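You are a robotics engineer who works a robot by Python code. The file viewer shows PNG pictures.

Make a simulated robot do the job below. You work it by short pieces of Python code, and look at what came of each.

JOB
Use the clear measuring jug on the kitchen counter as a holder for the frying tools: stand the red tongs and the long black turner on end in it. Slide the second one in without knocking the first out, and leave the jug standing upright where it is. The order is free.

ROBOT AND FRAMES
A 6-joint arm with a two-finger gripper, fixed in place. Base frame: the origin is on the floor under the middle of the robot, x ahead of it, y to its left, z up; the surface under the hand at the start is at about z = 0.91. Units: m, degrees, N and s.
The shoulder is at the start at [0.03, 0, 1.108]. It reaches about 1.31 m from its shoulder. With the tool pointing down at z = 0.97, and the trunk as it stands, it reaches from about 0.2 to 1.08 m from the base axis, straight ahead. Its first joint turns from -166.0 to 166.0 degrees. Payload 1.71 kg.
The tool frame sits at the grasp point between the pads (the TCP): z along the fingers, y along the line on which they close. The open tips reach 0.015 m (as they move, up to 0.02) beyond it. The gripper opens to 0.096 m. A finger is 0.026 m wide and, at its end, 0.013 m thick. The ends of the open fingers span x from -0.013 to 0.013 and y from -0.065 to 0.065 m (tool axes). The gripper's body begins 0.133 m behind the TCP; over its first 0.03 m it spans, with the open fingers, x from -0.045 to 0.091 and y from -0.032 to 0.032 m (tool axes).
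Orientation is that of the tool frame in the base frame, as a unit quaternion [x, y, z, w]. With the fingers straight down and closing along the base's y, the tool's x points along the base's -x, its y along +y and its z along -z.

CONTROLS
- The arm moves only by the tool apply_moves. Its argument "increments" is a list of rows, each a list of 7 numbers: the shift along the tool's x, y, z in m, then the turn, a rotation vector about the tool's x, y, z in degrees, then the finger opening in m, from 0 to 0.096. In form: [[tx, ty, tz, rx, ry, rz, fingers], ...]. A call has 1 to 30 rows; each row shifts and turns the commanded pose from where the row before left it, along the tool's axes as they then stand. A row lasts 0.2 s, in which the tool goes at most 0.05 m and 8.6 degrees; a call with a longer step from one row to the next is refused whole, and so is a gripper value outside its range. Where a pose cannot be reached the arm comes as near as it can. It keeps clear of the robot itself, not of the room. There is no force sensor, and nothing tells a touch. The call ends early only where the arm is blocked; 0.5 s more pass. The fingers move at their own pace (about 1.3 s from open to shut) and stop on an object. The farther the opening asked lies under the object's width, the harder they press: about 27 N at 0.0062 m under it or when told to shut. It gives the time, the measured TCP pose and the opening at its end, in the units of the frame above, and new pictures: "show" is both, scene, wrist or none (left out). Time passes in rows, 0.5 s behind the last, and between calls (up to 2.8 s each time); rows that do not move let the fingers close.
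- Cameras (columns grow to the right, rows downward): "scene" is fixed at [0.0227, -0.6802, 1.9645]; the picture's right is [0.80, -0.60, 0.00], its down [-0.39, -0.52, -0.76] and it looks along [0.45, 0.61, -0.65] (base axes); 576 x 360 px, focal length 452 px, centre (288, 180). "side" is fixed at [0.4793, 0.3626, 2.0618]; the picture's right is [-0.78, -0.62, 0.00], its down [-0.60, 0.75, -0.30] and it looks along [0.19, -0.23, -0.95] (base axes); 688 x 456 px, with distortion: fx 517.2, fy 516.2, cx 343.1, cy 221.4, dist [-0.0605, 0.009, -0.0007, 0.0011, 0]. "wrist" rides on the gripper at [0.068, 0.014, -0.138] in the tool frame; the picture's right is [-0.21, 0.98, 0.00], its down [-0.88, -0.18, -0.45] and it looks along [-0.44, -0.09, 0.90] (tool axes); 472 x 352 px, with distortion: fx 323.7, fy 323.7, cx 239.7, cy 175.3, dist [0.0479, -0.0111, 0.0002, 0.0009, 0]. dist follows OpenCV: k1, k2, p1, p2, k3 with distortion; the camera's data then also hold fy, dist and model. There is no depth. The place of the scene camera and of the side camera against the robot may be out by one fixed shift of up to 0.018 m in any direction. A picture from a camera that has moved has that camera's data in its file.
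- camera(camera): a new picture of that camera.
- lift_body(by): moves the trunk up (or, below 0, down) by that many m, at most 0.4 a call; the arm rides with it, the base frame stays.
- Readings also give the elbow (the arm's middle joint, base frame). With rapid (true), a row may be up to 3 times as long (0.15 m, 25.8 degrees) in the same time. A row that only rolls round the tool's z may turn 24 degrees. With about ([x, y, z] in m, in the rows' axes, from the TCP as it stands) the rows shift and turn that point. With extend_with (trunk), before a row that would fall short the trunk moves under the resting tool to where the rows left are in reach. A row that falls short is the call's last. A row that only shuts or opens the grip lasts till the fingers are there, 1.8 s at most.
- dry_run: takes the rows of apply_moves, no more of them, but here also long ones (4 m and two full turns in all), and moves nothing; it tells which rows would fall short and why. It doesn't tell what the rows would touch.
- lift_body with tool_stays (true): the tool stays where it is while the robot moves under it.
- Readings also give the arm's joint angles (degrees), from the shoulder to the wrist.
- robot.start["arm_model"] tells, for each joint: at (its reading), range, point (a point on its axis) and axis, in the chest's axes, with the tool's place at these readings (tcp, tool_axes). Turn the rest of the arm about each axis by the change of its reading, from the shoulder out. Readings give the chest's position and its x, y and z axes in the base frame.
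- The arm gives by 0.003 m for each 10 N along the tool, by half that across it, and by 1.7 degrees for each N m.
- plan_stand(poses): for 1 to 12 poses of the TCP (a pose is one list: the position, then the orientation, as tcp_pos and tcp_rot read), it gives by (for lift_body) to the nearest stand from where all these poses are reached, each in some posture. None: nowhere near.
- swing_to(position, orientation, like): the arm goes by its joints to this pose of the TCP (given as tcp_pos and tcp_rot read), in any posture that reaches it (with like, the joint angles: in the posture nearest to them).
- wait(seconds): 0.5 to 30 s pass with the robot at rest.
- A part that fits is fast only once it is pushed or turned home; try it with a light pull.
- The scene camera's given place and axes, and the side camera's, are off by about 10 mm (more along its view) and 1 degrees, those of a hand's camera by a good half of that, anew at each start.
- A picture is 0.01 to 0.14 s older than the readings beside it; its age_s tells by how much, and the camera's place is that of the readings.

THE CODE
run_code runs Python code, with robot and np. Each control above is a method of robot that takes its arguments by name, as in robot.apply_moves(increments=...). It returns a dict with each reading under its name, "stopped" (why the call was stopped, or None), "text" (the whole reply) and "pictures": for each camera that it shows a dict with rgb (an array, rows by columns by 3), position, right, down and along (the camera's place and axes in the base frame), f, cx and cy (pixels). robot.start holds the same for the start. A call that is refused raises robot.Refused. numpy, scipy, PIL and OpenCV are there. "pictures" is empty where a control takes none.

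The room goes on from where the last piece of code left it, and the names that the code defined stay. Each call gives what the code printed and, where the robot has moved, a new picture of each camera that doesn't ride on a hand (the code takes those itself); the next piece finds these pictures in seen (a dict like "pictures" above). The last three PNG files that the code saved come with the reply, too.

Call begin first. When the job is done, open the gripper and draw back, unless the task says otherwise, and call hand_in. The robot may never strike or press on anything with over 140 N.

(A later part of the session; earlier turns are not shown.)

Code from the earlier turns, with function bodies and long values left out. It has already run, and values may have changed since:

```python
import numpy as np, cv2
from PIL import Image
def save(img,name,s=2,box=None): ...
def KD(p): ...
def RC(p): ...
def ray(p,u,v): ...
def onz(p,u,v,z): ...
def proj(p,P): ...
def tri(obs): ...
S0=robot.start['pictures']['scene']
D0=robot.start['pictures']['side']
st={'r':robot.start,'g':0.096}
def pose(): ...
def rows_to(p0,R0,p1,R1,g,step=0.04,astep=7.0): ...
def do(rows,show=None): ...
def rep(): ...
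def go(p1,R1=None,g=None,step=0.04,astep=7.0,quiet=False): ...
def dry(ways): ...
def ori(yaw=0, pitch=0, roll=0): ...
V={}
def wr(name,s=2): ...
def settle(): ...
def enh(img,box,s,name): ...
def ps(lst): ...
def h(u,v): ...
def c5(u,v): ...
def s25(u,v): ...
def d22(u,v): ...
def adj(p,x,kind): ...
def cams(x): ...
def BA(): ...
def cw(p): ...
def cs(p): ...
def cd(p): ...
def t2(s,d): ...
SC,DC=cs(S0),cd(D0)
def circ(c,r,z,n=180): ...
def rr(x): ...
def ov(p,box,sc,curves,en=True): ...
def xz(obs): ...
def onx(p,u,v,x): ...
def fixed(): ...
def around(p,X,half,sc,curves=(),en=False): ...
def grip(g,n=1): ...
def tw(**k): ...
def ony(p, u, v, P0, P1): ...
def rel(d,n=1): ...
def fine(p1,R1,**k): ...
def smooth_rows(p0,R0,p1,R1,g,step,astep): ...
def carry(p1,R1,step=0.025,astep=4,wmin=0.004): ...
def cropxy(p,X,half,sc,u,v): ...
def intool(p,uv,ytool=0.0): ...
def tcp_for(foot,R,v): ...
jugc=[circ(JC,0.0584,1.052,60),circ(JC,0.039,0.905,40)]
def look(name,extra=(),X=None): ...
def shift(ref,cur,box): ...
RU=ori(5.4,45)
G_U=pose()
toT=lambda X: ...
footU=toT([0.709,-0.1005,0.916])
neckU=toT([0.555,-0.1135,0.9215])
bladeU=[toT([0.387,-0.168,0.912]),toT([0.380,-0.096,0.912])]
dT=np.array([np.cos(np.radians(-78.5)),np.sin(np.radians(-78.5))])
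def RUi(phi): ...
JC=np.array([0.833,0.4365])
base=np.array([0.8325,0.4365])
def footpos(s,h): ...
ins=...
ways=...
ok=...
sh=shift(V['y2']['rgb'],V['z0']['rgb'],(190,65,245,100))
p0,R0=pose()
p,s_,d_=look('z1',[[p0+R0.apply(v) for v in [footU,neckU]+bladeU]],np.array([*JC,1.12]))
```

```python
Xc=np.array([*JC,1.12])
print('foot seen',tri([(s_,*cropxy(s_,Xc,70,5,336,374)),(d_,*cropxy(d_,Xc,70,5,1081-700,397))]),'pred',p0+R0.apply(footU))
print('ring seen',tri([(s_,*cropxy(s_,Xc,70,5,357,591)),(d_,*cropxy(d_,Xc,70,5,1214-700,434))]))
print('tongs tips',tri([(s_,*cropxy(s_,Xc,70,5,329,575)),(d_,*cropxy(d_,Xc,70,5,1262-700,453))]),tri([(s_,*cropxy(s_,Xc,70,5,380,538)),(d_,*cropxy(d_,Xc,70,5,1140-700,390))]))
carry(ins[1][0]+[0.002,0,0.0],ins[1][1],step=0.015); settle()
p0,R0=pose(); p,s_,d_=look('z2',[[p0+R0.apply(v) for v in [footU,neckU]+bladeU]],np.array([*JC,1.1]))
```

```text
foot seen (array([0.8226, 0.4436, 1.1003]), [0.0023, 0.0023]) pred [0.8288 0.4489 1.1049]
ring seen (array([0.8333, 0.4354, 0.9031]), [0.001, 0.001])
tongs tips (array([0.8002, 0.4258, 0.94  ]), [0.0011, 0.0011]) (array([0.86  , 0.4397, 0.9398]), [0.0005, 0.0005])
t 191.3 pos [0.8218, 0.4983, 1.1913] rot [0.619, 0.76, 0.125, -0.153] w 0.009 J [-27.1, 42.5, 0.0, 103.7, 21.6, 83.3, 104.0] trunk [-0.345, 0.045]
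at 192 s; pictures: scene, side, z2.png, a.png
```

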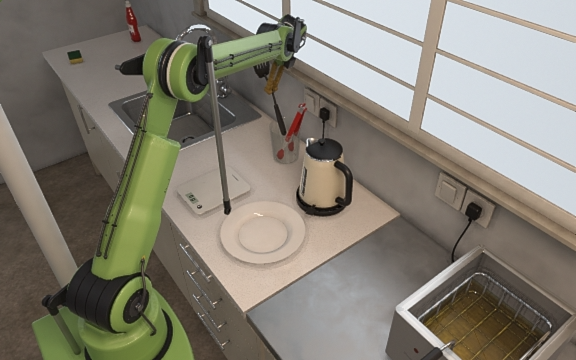

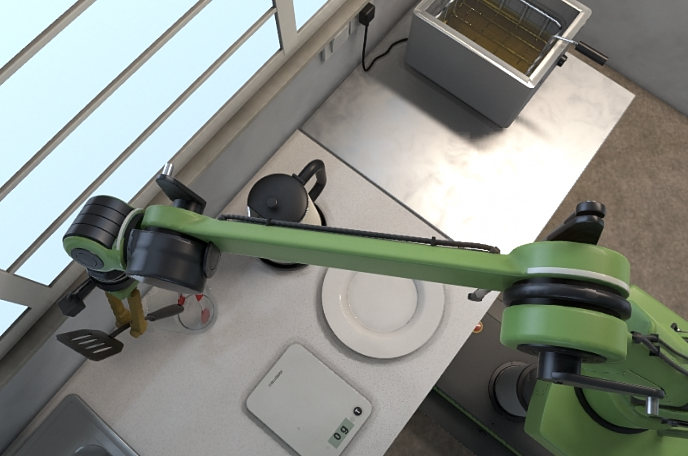

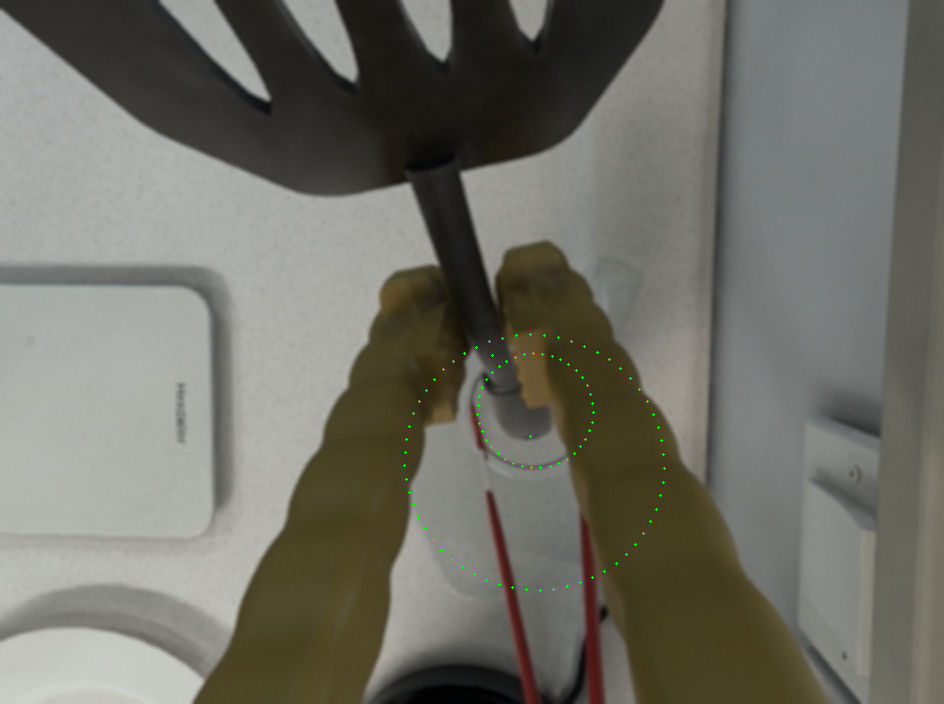

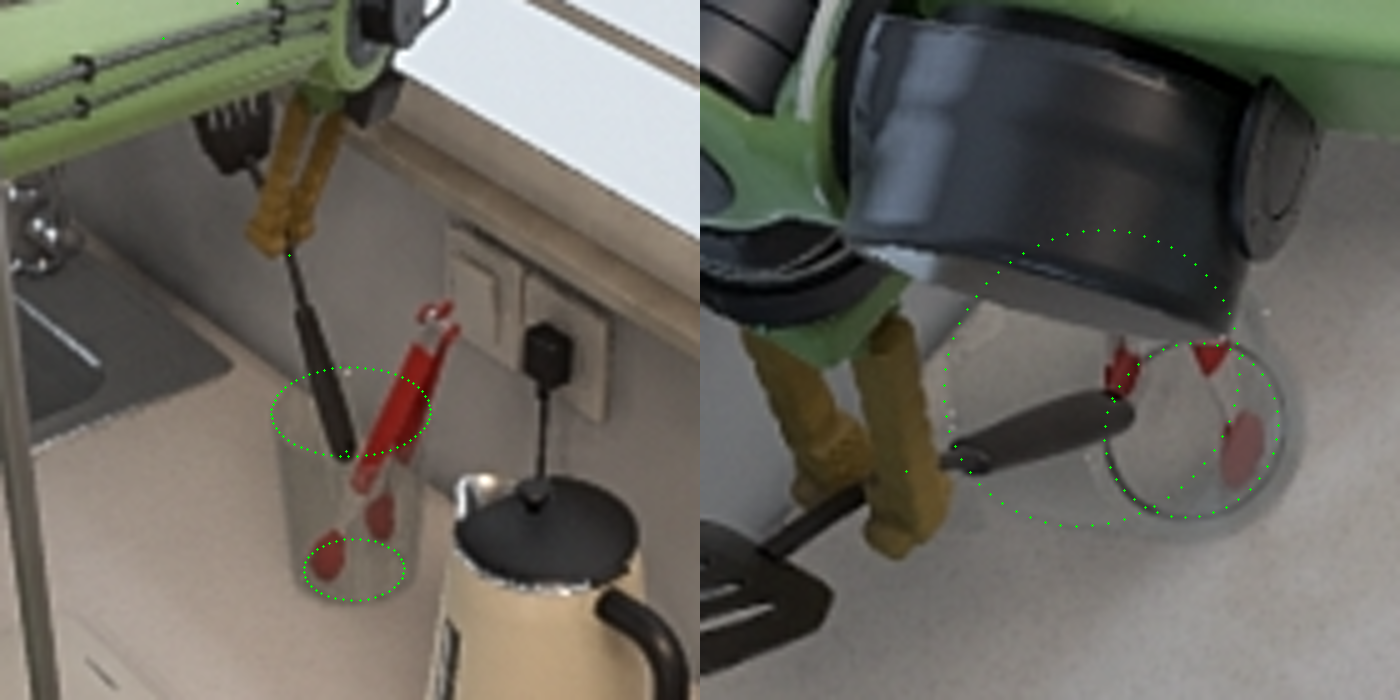

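```python
off=np.array([0.002,0.001,0])
carry(ins[2][0]+off,ins[2][1],step=0.012); settle(); wr('z3')
carry(tcp_for(footpos(0.007,0.016),RUi(22),footU)+off,RUi(22),step=0.008); settle()
p0,R0=pose(); print('foot',p0+R0.apply(footU),'neck',p0+R0.apply(neckU)); p,s_,d_=look('z4',[[p0+R0.apply(v) for v in [footU,neckU]+bladeU]],np.array([*JC,1.08]))
```

```text
t 193.7 pos [0.8251, 0.493, 1.1412] rot [0.62, 0.76, 0.125, -0.153] w 0.009 J [-26.6, 44.6, 0.0, 108.6, 21.8, 83.6, 103.5] trunk [-0.345, 0.045]
t 196.0 pos [0.8243, 0.4874, 1.1084] rot [0.618, 0.759, 0.129, -0.155] w 0.009 J [-26.1, 45.4, 0.0, 112.3, 22.1, 83.4, 103.0] trunk [-0.345, 0.045]
foot [0.8357 0.4324 0.9297] neck [0.8257 0.4841 1.0751]
at 196 s; pictures: scene, side, z3.png, z4.png, a.png
```

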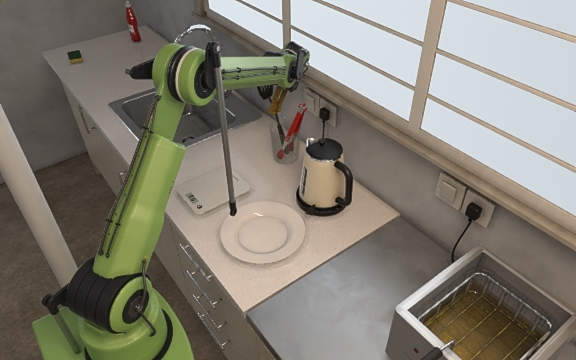

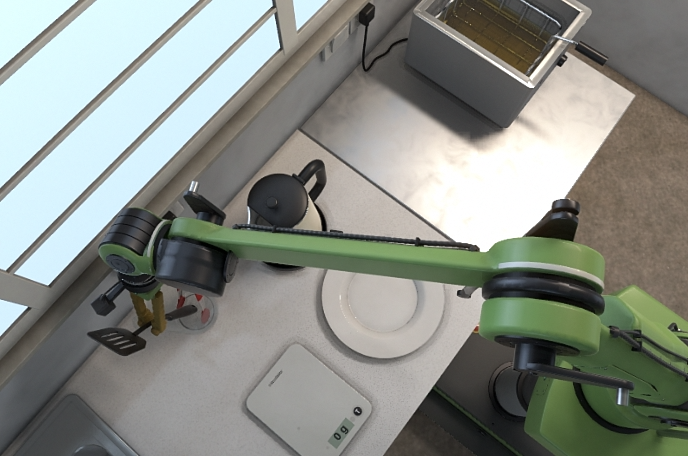

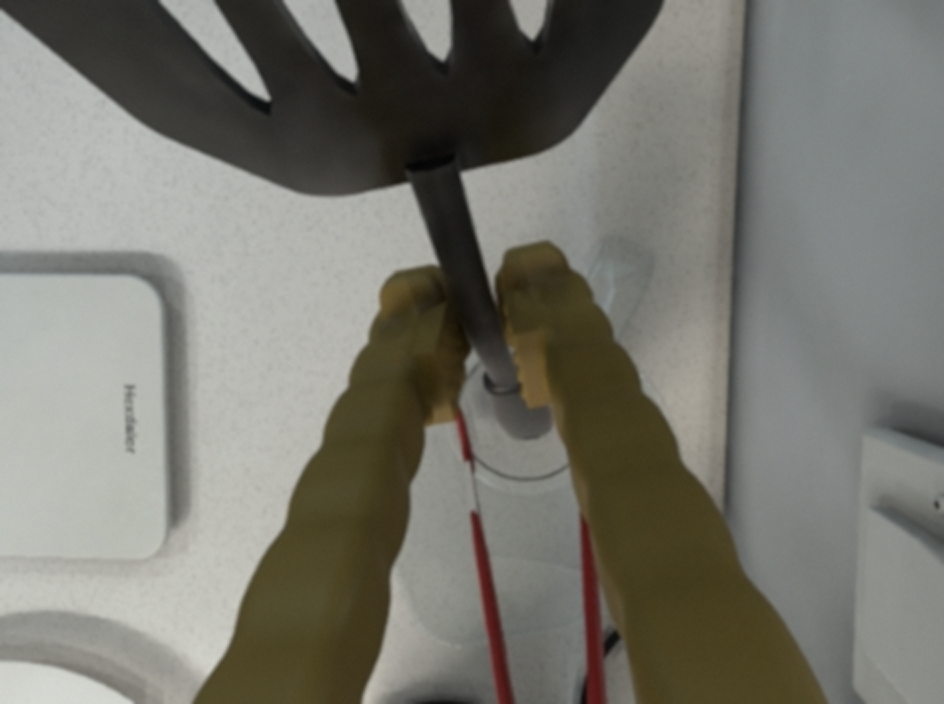

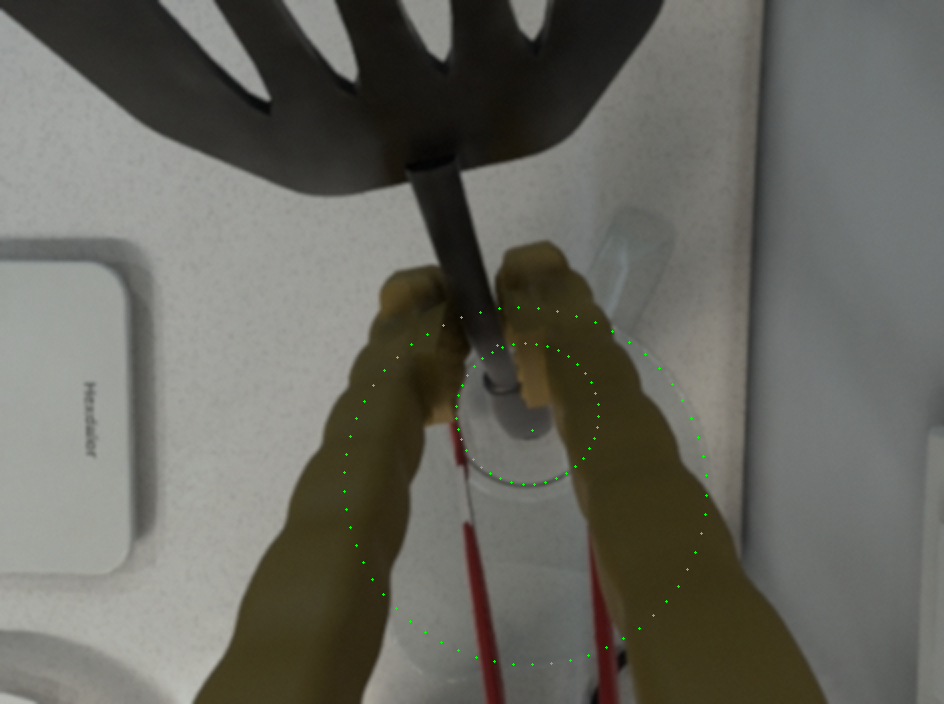

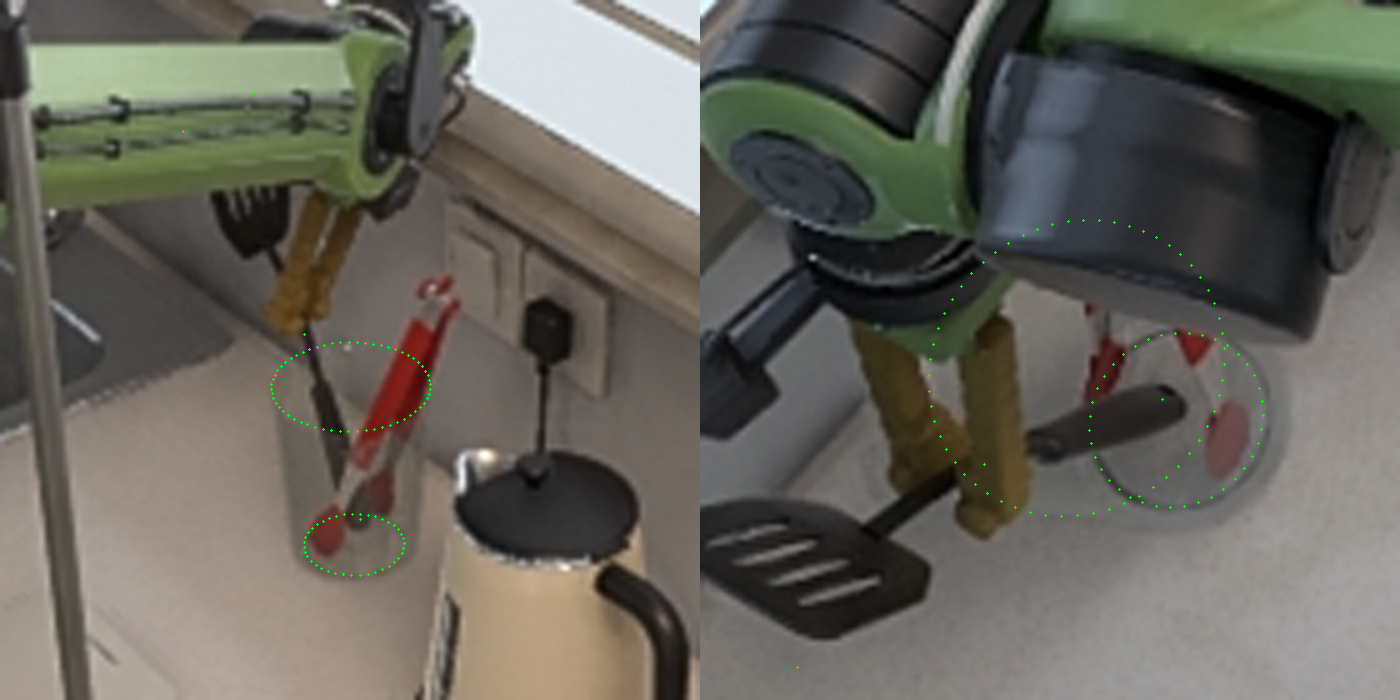

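```python
ref=V['z4']['rgb']; box=(140,84,200,108)
for i in range(6):
    rel([0.0002*0,-0.0007,-0.003]); settle()
    cur=robot.camera(camera='wrist')['pictures']['wrist']['rgb']; p0,R0=pose(); sh=shift(ref,cur,box); f=p0+R0.apply(footU)
    print(i,'tcp',p0,'foot',f,sh,st['r']['gripper_width'])
    if abs(sh[1])>=0.75 or f[2]<0.9165: break
p0,R0=pose(); print('neck',p0+R0.apply(neckU)); p,s_,d_=look('z5',[[p0+R0.apply(v) for v in [footU,neckU]+bladeU]],np.array([*JC,1.08]))
```

```text
0 tcp [0.8248 0.486  1.1065] foot [0.8361 0.4309 0.9275] (0.0, 0.0, 1.0) 0.009
1 tcp [0.8245 0.4851 1.1016] foot [0.8358 0.43   0.9226] (0.0, 0.0, 1.0) 0.009
2 tcp [0.8242 0.4845 1.0995] foot [0.8355 0.4294 0.9205] (0.0, 0.0, 1.0) 0.009
3 tcp [0.8241 0.4829 1.096 ] foot [0.8354 0.4278 0.917 ] (0.0, 0.0, 1.0) 0.009
4 tcp [0.8229 0.4828 1.0944] foot [0.8341 0.4274 0.9155] (0.0, 0.0, 1.0) 0.009
neck [0.8241 0.4791 1.0609]
at 201 s; pictures: scene, side, z5.png, a.png
```

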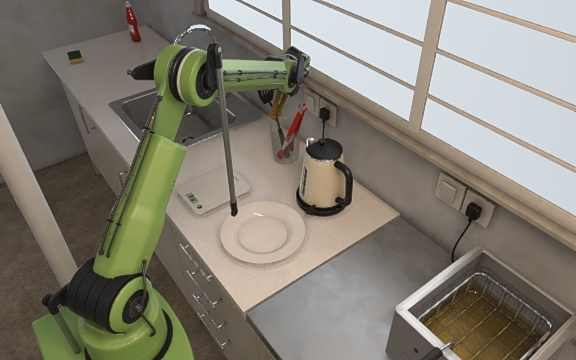

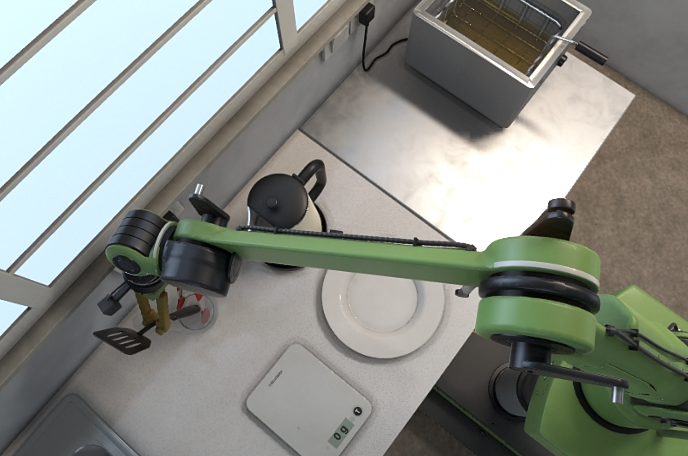

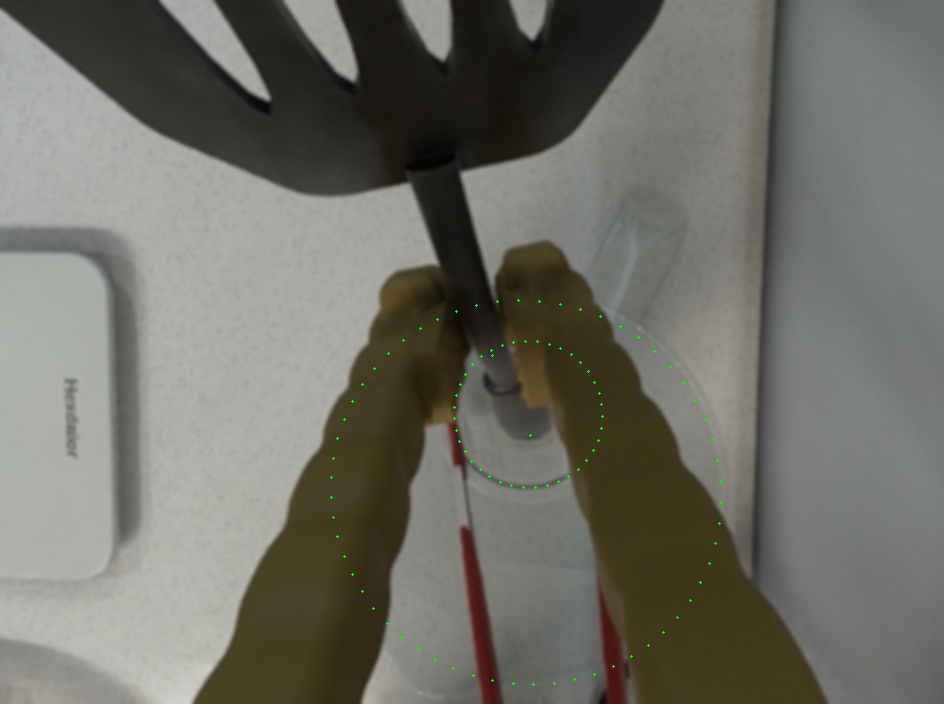

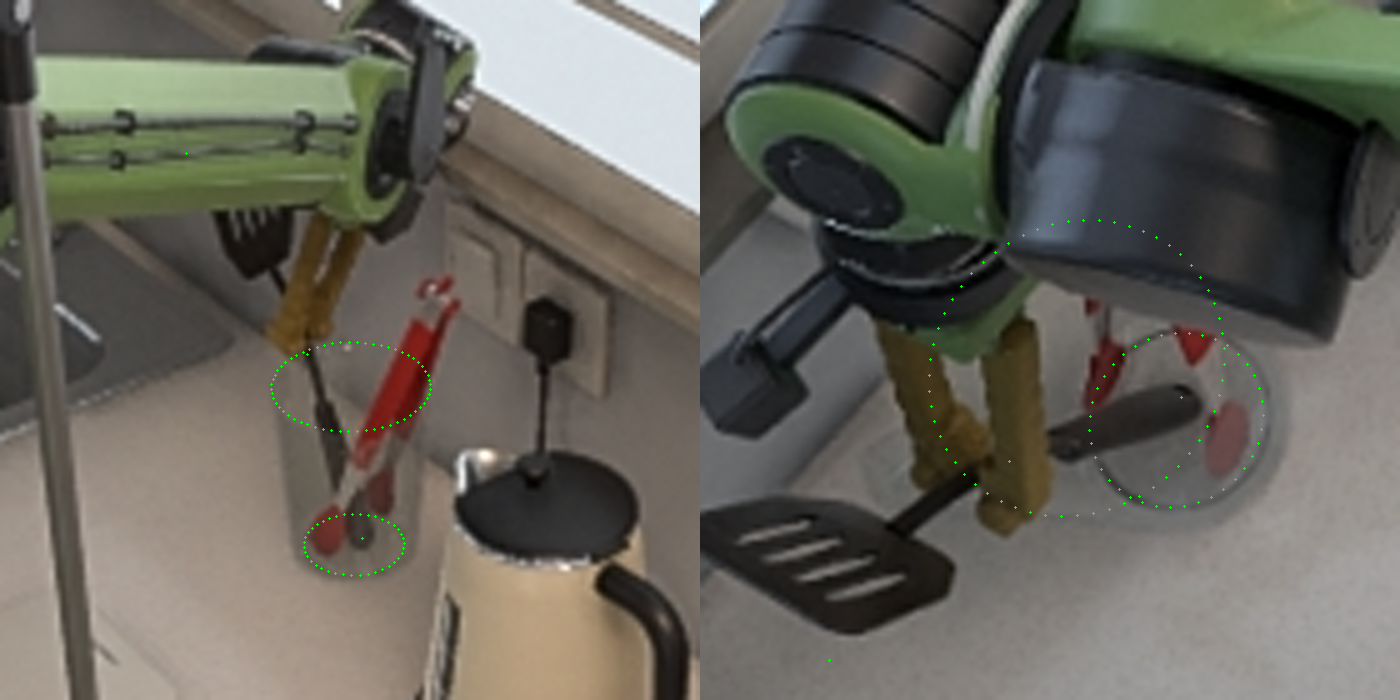

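```python
p0,R0=pose(); f=p0+R0.apply(footU); R1=RUi(24)
carry(tcp_for(f,R1,footU),R1,step=0.004,astep=0.8); settle()
p0,R0=pose(); print('foot',p0+R0.apply(footU),'neck',p0+R0.apply(neckU), shift(ref,robot.camera(camera='wrist')['pictures']['wrist']['rgb'],box))
grip(0.008,2); grip(0.016,4); settle(); wr('z6'); grip(0.036,4); settle()
p,s_,d_=look('z7',[],np.array([*JC,1.08]))
```

```text
t 202.8 pos [0.8241, 0.4913, 1.0901] rot [0.624, 0.76, 0.118, -0.142] w 0.009 J [-26.8, 46.5, 0.0, 113.3, 20.2, 83.5, 104.3] trunk [-0.345, 0.045]
foot [0.8358 0.4298 0.9132] neck [0.8255 0.4863 1.0567] (0.75, -1.5, 1.0)
t 204.3 pos [0.8244, 0.4915, 1.0901] rot [0.624, 0.76, 0.113, -0.144] w 0.009 J [-26.9, 46.8, 0.0, 113.0, 20.0, 84.0, 104.5] trunk [-0.345, 0.045]
t 205.3 pos [0.8238, 0.4911, 1.0904] rot [0.624, 0.76, 0.114, -0.143] w 0.0141 J [-26.8, 46.6, 0.0, 113.1, 20.2, 83.9, 104.4] trunk [-0.345, 0.045]
t 207.2 pos [0.8232, 0.4905, 1.0918] rot [0.624, 0.76, 0.113, -0.142] w 0.0362 J [-27.0, 46.7, 0.0, 113.0, 19.8, 83.9, 104.5] trunk [-0.345, 0.045]
at 208 s; pictures: scene, side, z6.png, z7.png, a.png
```

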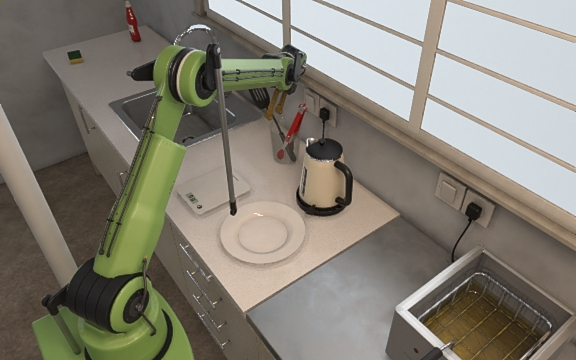

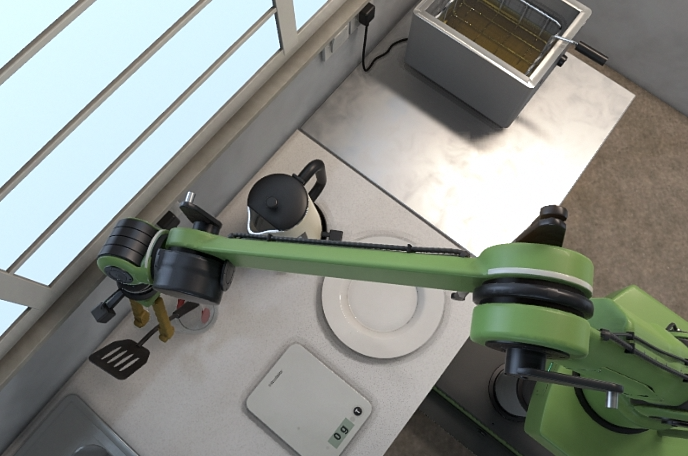

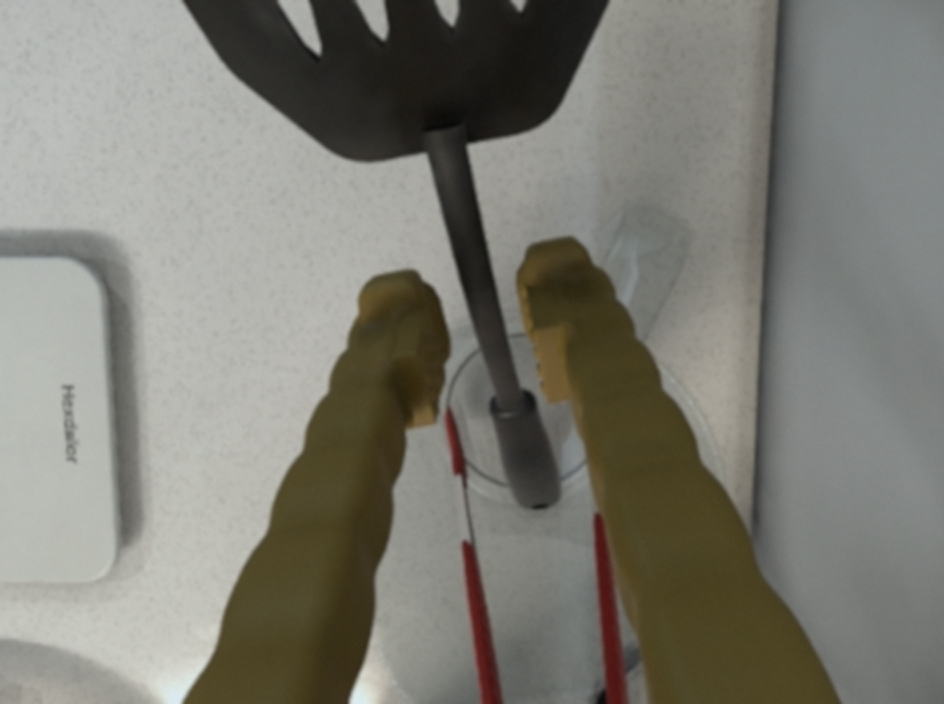

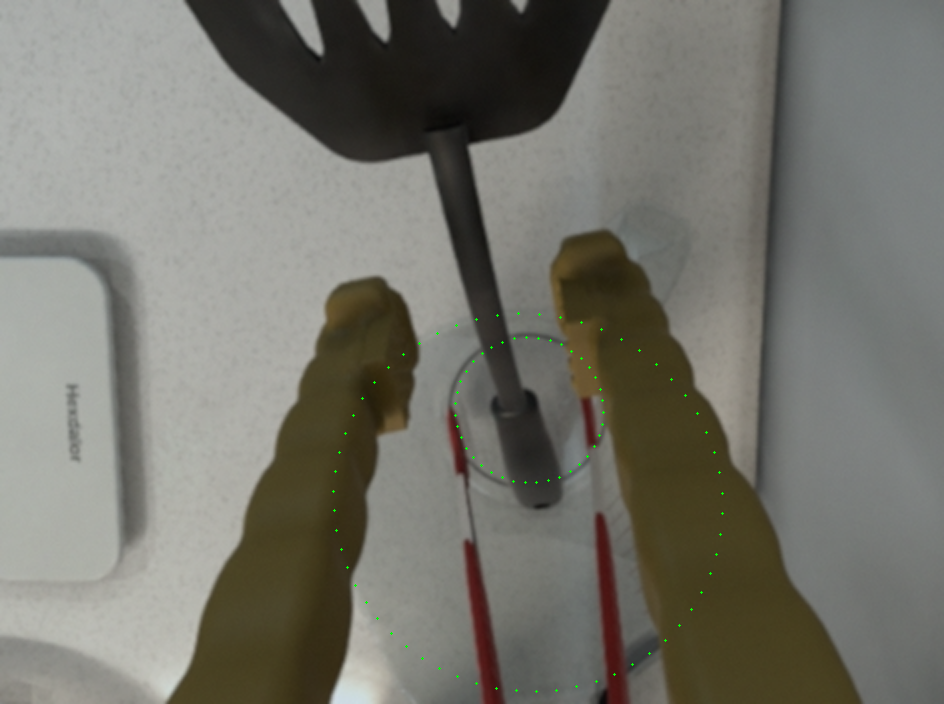

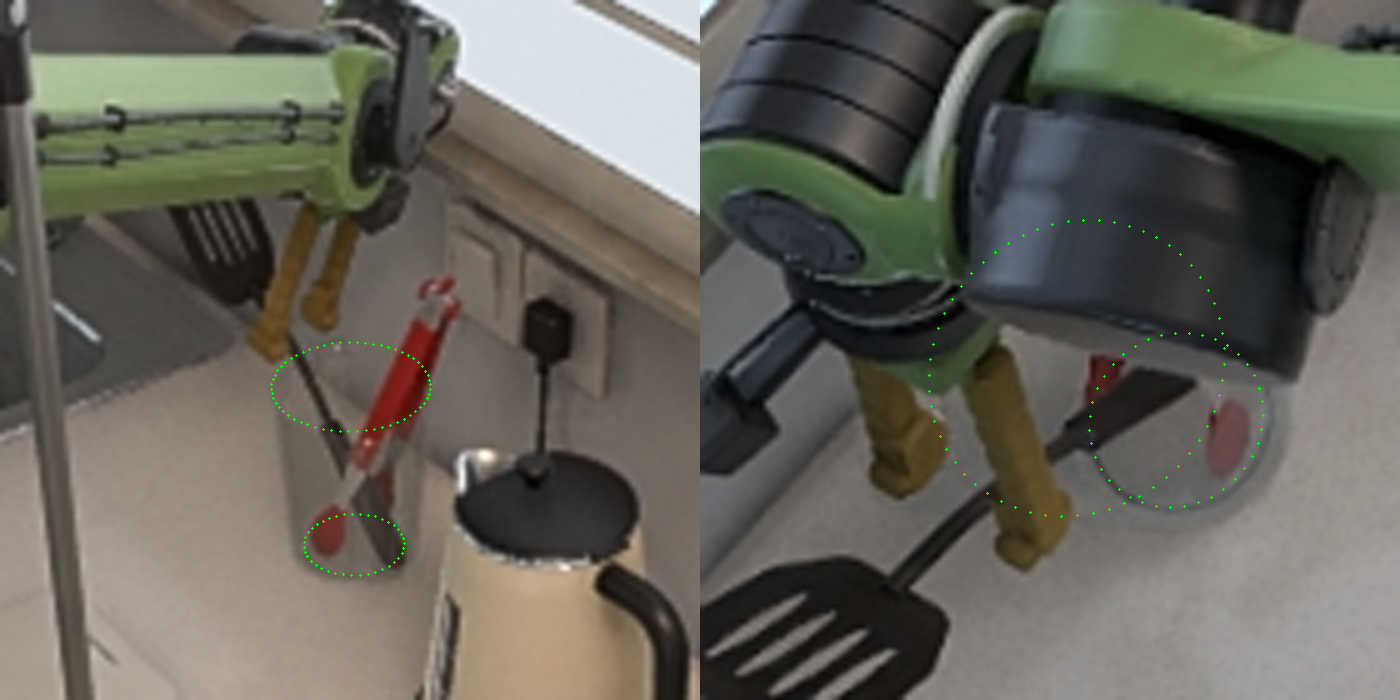

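```python
p0,R0=pose()
carry(p0+R0.apply([0,0,-0.06]),R0,step=0.012)
p0,R0=pose()
carry(p0+[-0.015,-0.02,0.13],R0,step=0.02); settle(); wr('e1')
carry([0.64,0.45,1.30],ori(-40,5),step=0.03,astep=6,wmin=-1)
st['g']=0.096
carry([0.60,0.47,1.24],ori(0,25),step=0.03,astep=6); settle()
p,s_,d_=look('e2',[],np.array([*JC,1.08])); V['S1']=s_;V['D1']=d_
```

```text
t 209.8 pos [0.8275, 0.4688, 1.1477] rot [0.624, 0.76, 0.113, -0.142] w 0.0362 J [-25.6, 43.4, 0.0, 108.2, 20.0, 84.4, 103.3] trunk [-0.345, 0.045]
t 212.1 pos [0.8113, 0.4494, 1.2766] rot [0.624, 0.76, 0.113, -0.142] w 0.0362 J [-24.9, 36.8, 0.0, 96.5, 20.0, 84.7, 102.6] trunk [-0.345, 0.045]
t 215.2 pos [0.6422, 0.449, 1.301] rot [0.345, 0.938, -0.013, 0.04] w 0.0362 J [-39.0, 21.3, 0.0, 100.2, -5.3, 88.3, 79.5] trunk [-0.345, 0.045]
t 218.0 pos [0.5992, 0.4709, 1.2411] rot [-0.001, 0.976, -0.001, 0.217] w 0.0956 J [-46.9, 14.2, 0.0, 113.7, -19.6, 72.7, 49.8] trunk [-0.345, 0.045]
at 218 s; pictures: scene, side, e1.png, e2.png, a.png
```

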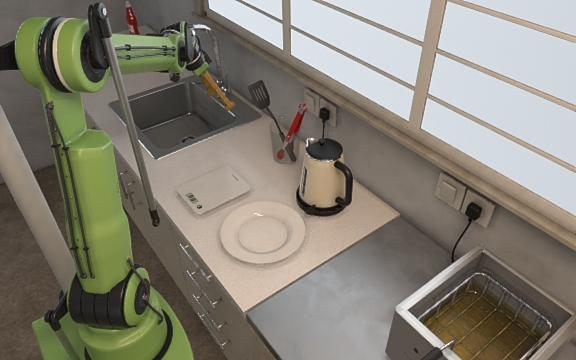

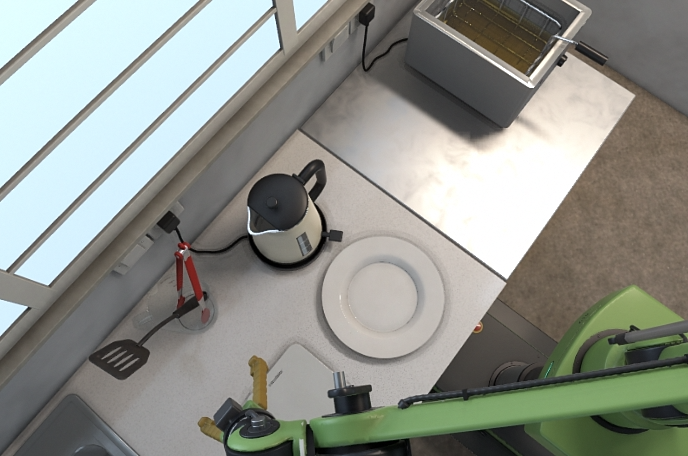

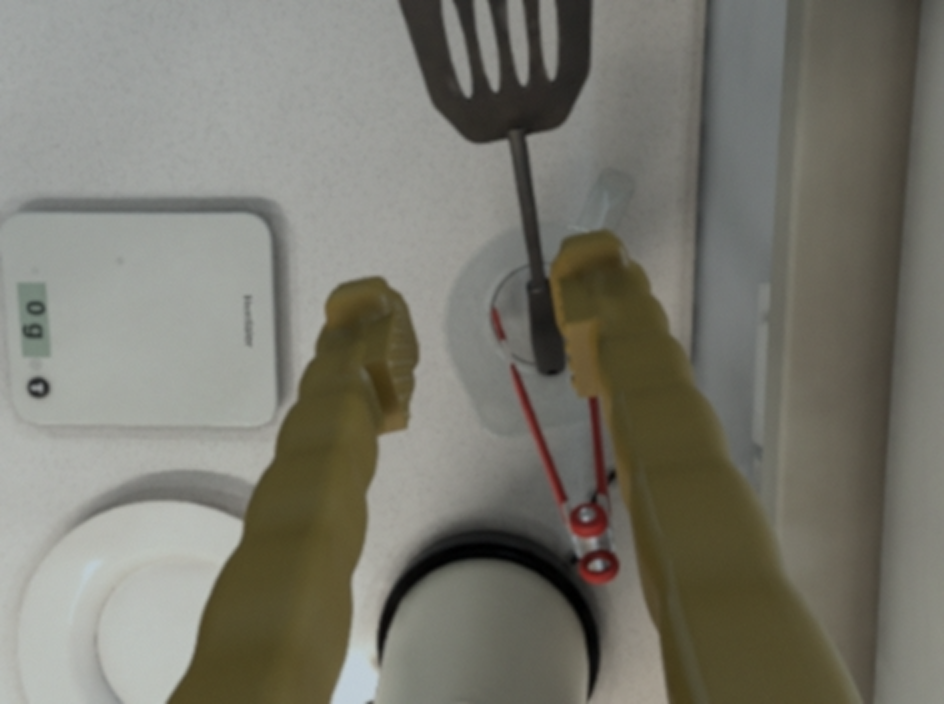

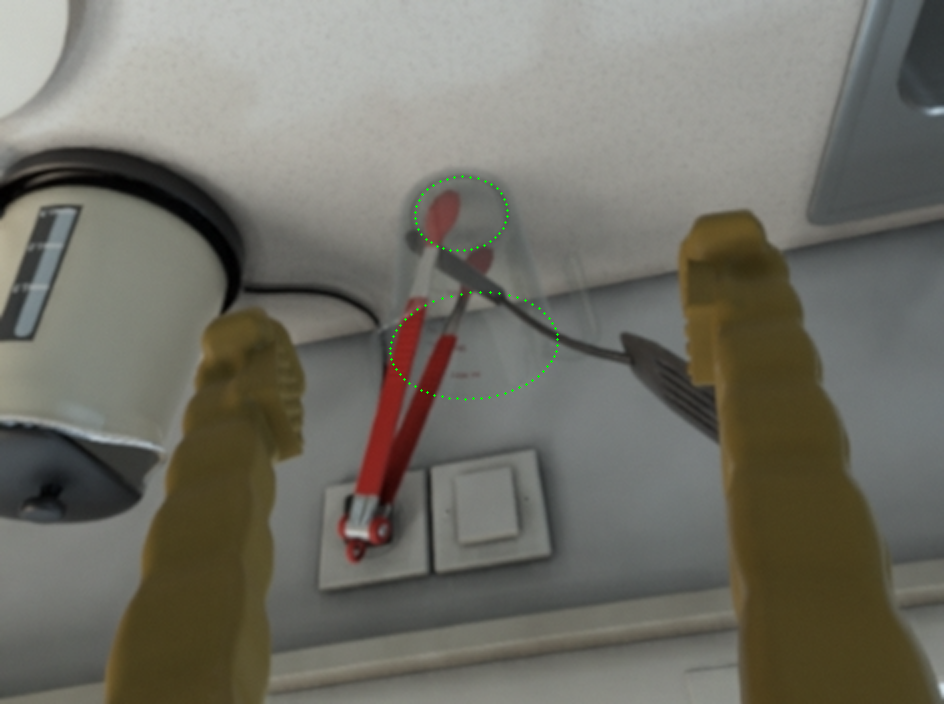

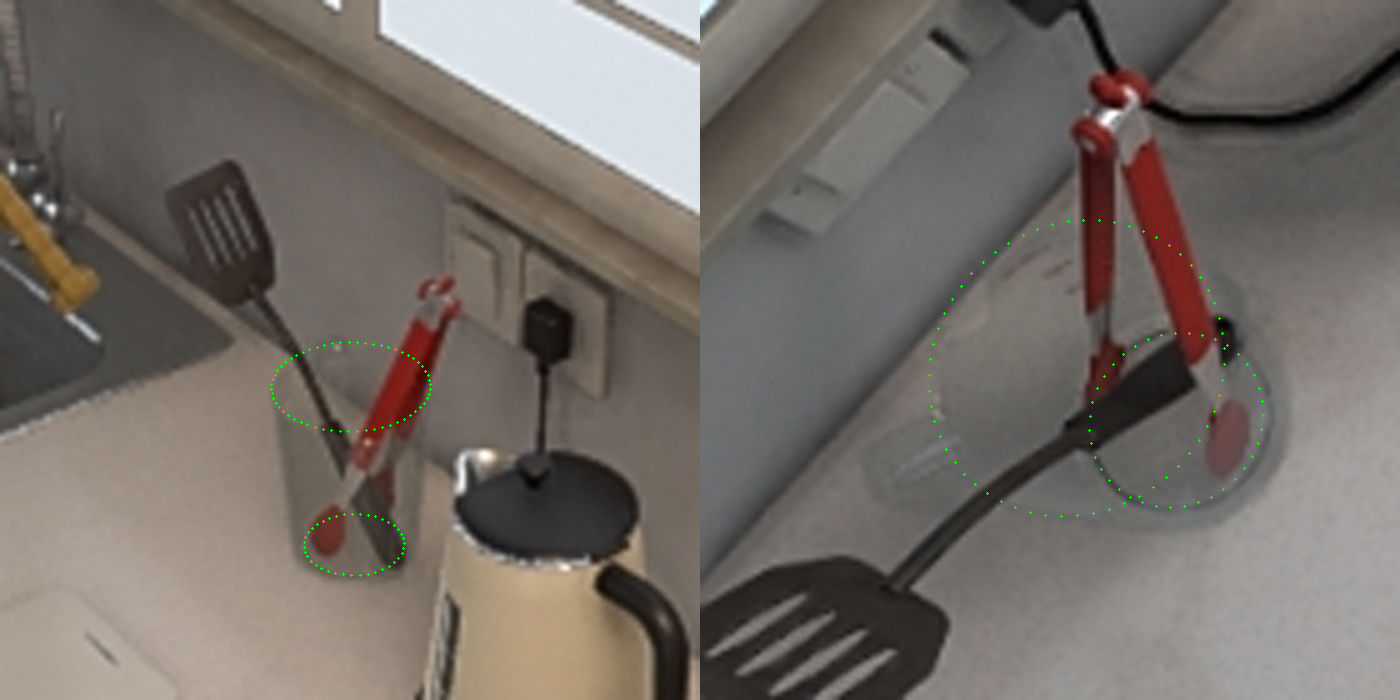

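```python
Xc=np.array([*JC,1.08])
sc=lambda u,v:(s_,*cropxy(s_,Xc,70,5,u,v)); dc=lambda u,v:(d_,*cropxy(d_,Xc,70,5,u-700,v))
wv=lambda n,u,v:(cw(V[n]),u/2,v/2)
foot,e=tri([wv('e1',551,374),wv('e2',407,235),sc(396,564),dc(1233,328)]); print('foot',foot,e,'r',np.linalg.norm(foot[:2]-JC))
hn,e=tri([wv('e1',539,285),wv('e2',502,299),sc(336,428),dc(1075,437)]); print('handle top',hn,e)
br,e=tri([wv('e1',516,132),wv('e2',630,359),sc(252,288),dc(897,588)]); print('blade root',br,e)
be,e=tri([sc(200,174),(d_,104,368)]); print('blade end',be,e)
for n,X in (('handle',hn),('root',br),('end',be)):
    v=X-foot; print(n,np.linalg.norm(v),'lean',np.degrees(np.arctan2(np.hypot(*v[:2]),v[2])),'heading',np.degrees(np.arctan2(v[1],v[0])))
save(V['e2']['rgb'],'b.png',6,(180,70,330,220))
```

```text
foot [0.8376 0.3901 0.9109] [0.0021, 0.0028, 0.0008, 0.0013] r 0.046624310909678716
handle top [0.8302 0.4605 1.0054] [0.0045, 0.0034, 0.0048, 0.0014]
blade root [0.8138 0.5358 1.0951] [0.0026, 0.0011, 0.0013, 0.0018]
blade end [0.8071 0.586  1.1697] [0.0003, 0.0003]
handle 0.11799873036501343 lean 36.86551334711359 heading 95.9819983366774
root 0.23603938515134532 lean 38.719813843403365 heading 99.28815374742378
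end 0.325945191755419 lean 37.45951275890176 heading 98.84020766155335
at 218 s; pictures: b.png
```

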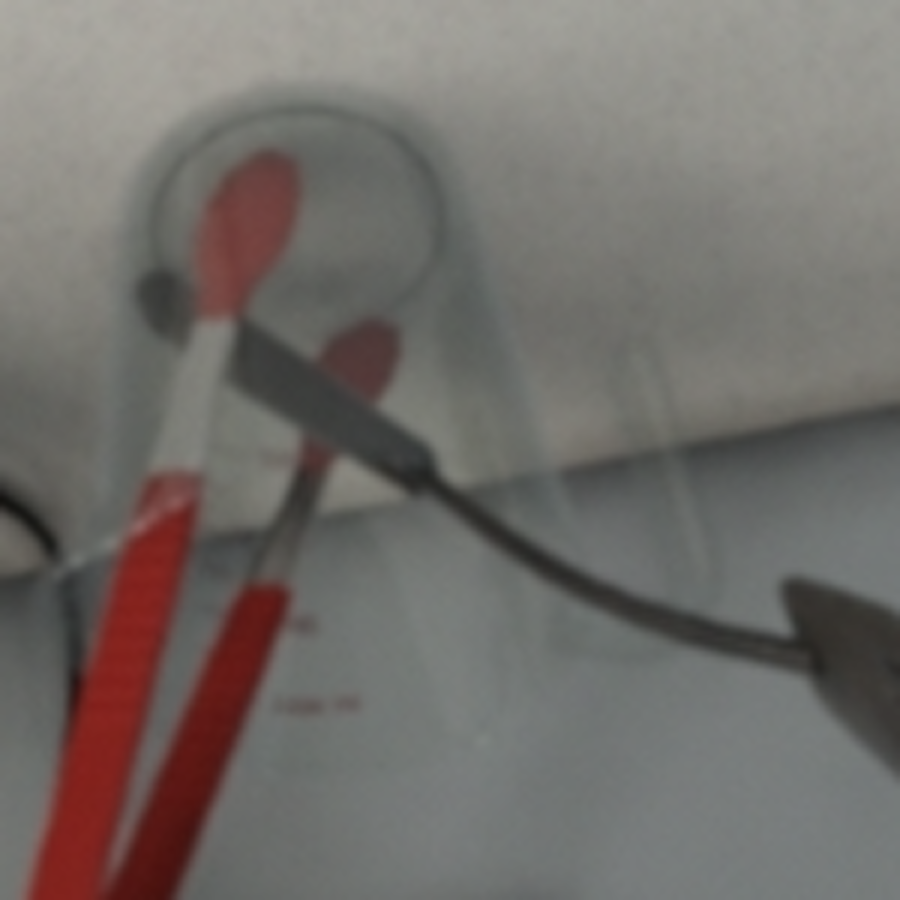

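```python
sA,dA=s_,d_
carry([0.50,0.36,1.33],ori(0,5),step=0.04,astep=6)
carry([0.36,0.29,1.38],ori(0,0),step=0.04,astep=6)
st['r']=robot.wait(seconds=20); rep()
sB,dB=fixed()
def dif(a,b): return np.clip(np.abs(cv2.GaussianBlur(a.astype(np.float32),(0,0),0.8)-cv2.GaussianBlur(b.astype(np.float32),(0,0),0.8))*4,0,255).astype(np.uint8)
Image.fromarray(np.vstack([np.hstack([D0['rgb'],dB['rgb']]),np.hstack([dif(D0['rgb'],dB['rgb']),dif(dA['rgb'],dB['rgb'])])])).save('a.png')
z=lambda im:cv2.resize(np.ascontiguousarray(im[70:230,225:365]),None,fx=3.5,fy=3.5,interpolation=cv2.INTER_CUBIC)
Image.fromarray(np.hstack([z(S0['rgb']),z(sB['rgb']),z(dif(sA['rgb'],sB['rgb']))])).save('b.png')
Image.fromarray(np.hstack([ov(DC,(120,255,230,350),6,jugc,False),ov(dB,(120,255,230,350),6,jugc,False)])).save('c.png')
```

```text
t 220.3 pos [0.4996, 0.3566, 1.3282] rot [-0.003, 0.999, 0.0, 0.045] w 0.0956 J [-40.2, 0.1, 0.0, 101.4, -3.9, 85.3, 40.1] trunk [-0.345, 0.045]
t 222.3 pos [0.361, 0.2927, 1.3803] rot [-0.002, 1.0, 0.001, 0.001] w 0.0956 J [-43.8, -16.0, 0.0, 92.5, -0.6, 89.2, 43.7] trunk [-0.345, 0.045]
t 242.3 pos [0.3607, 0.2924, 1.3804] rot [-0.002, 1.0, 0.0, 0.001] w 0.0956 J [-43.8, -16.0, 0.0, 92.5, -0.6, 89.3, 43.7] trunk [-0.345, 0.045]
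at 242 s; pictures: scene, side, a.png, b.png, c.png
```

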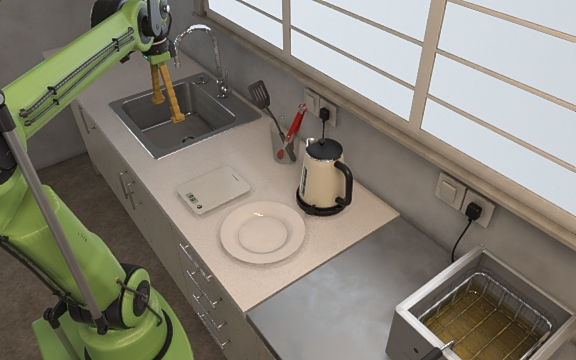

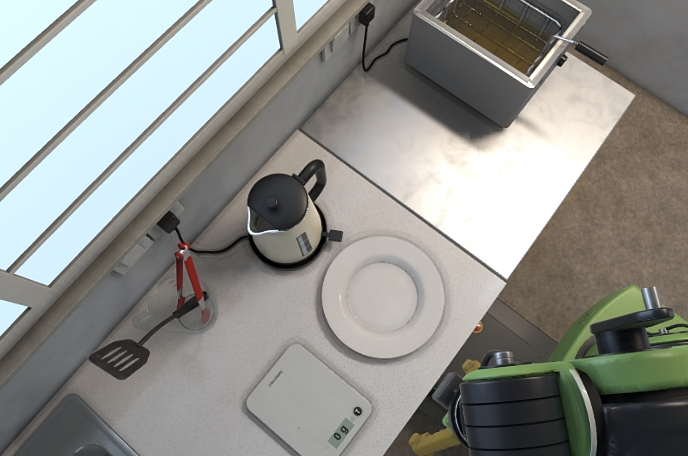

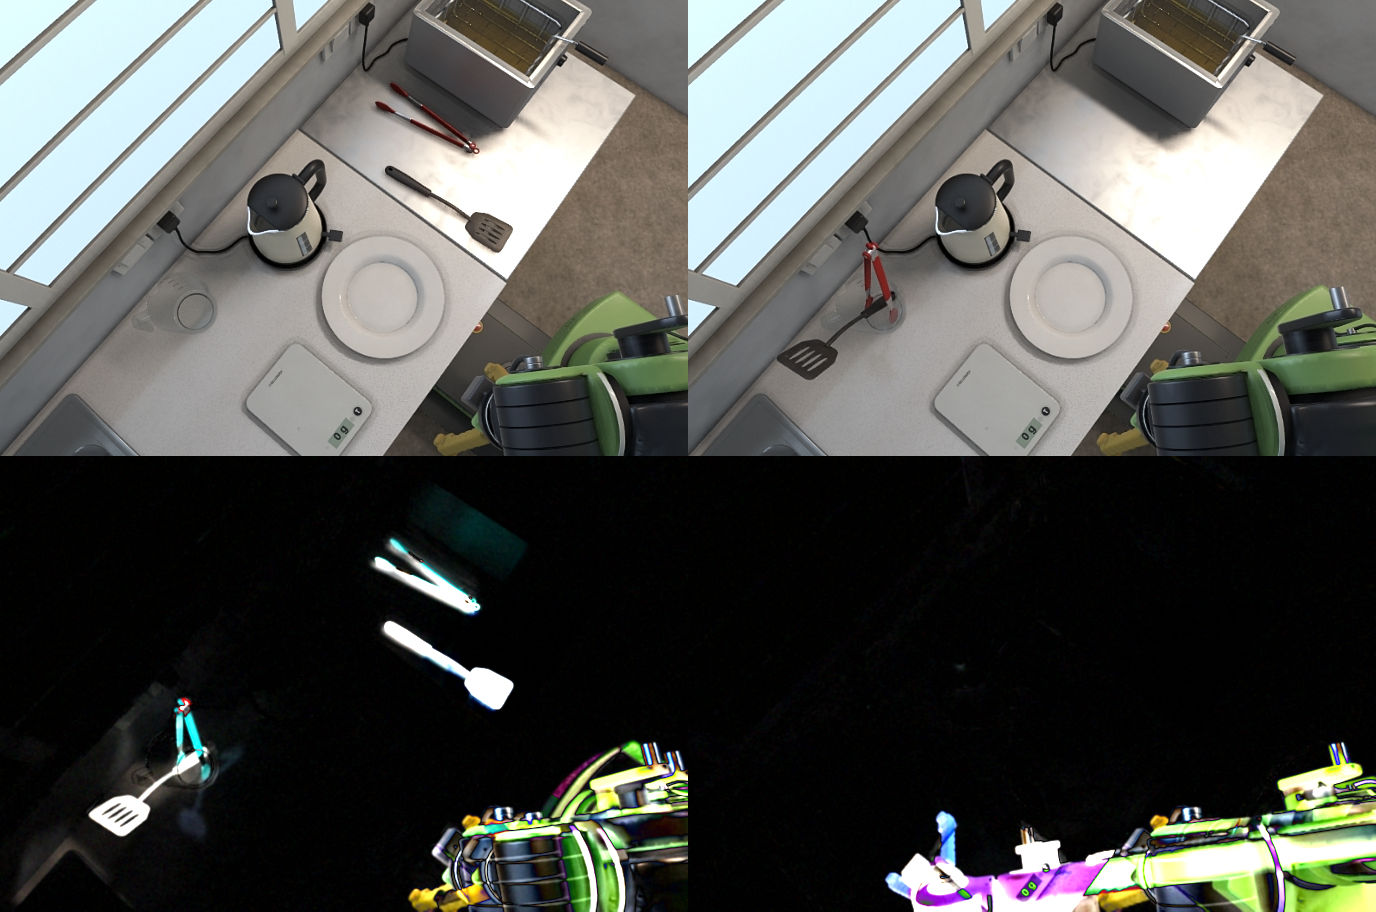

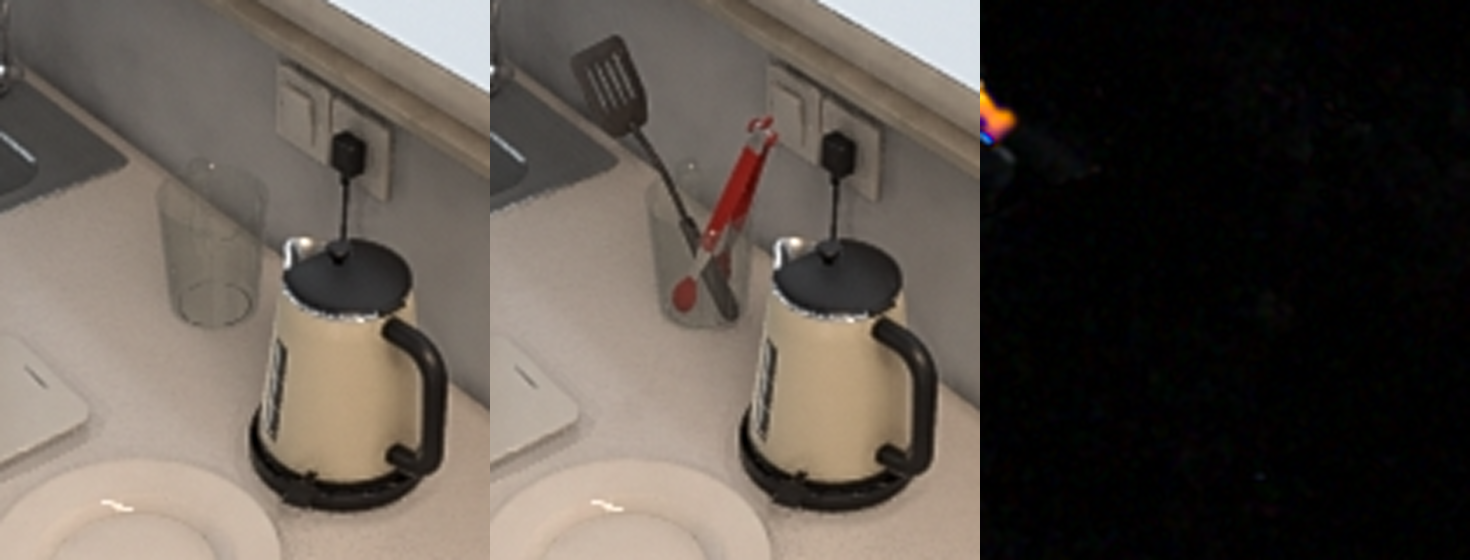

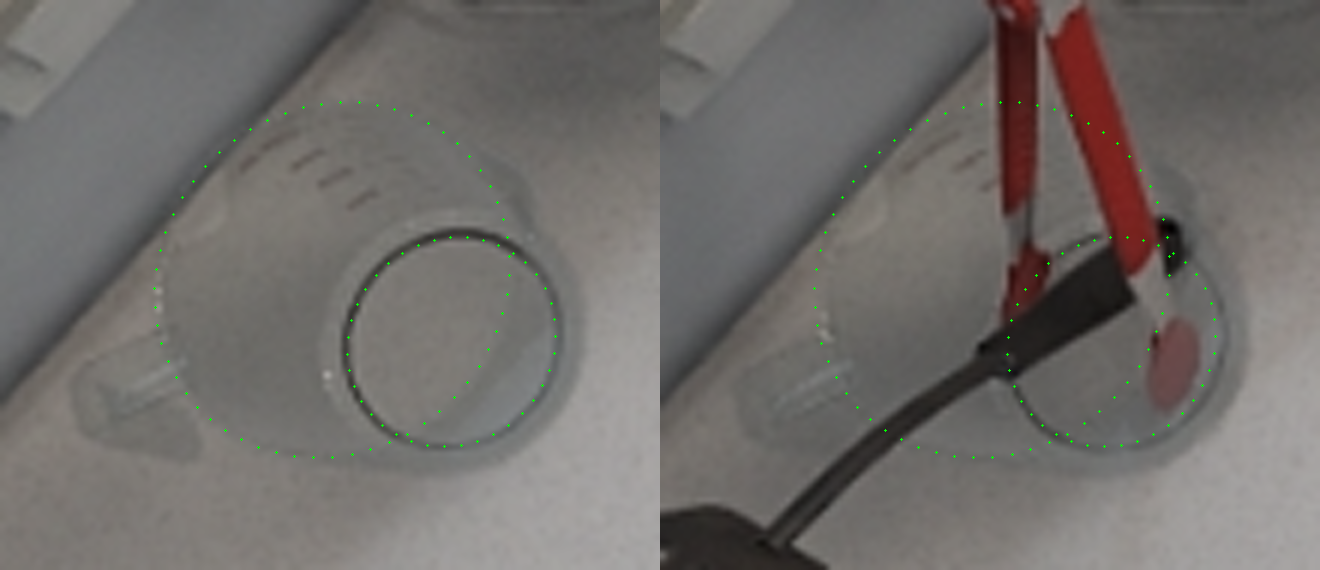

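Request:
hand_in()

```text
Handed in.
```

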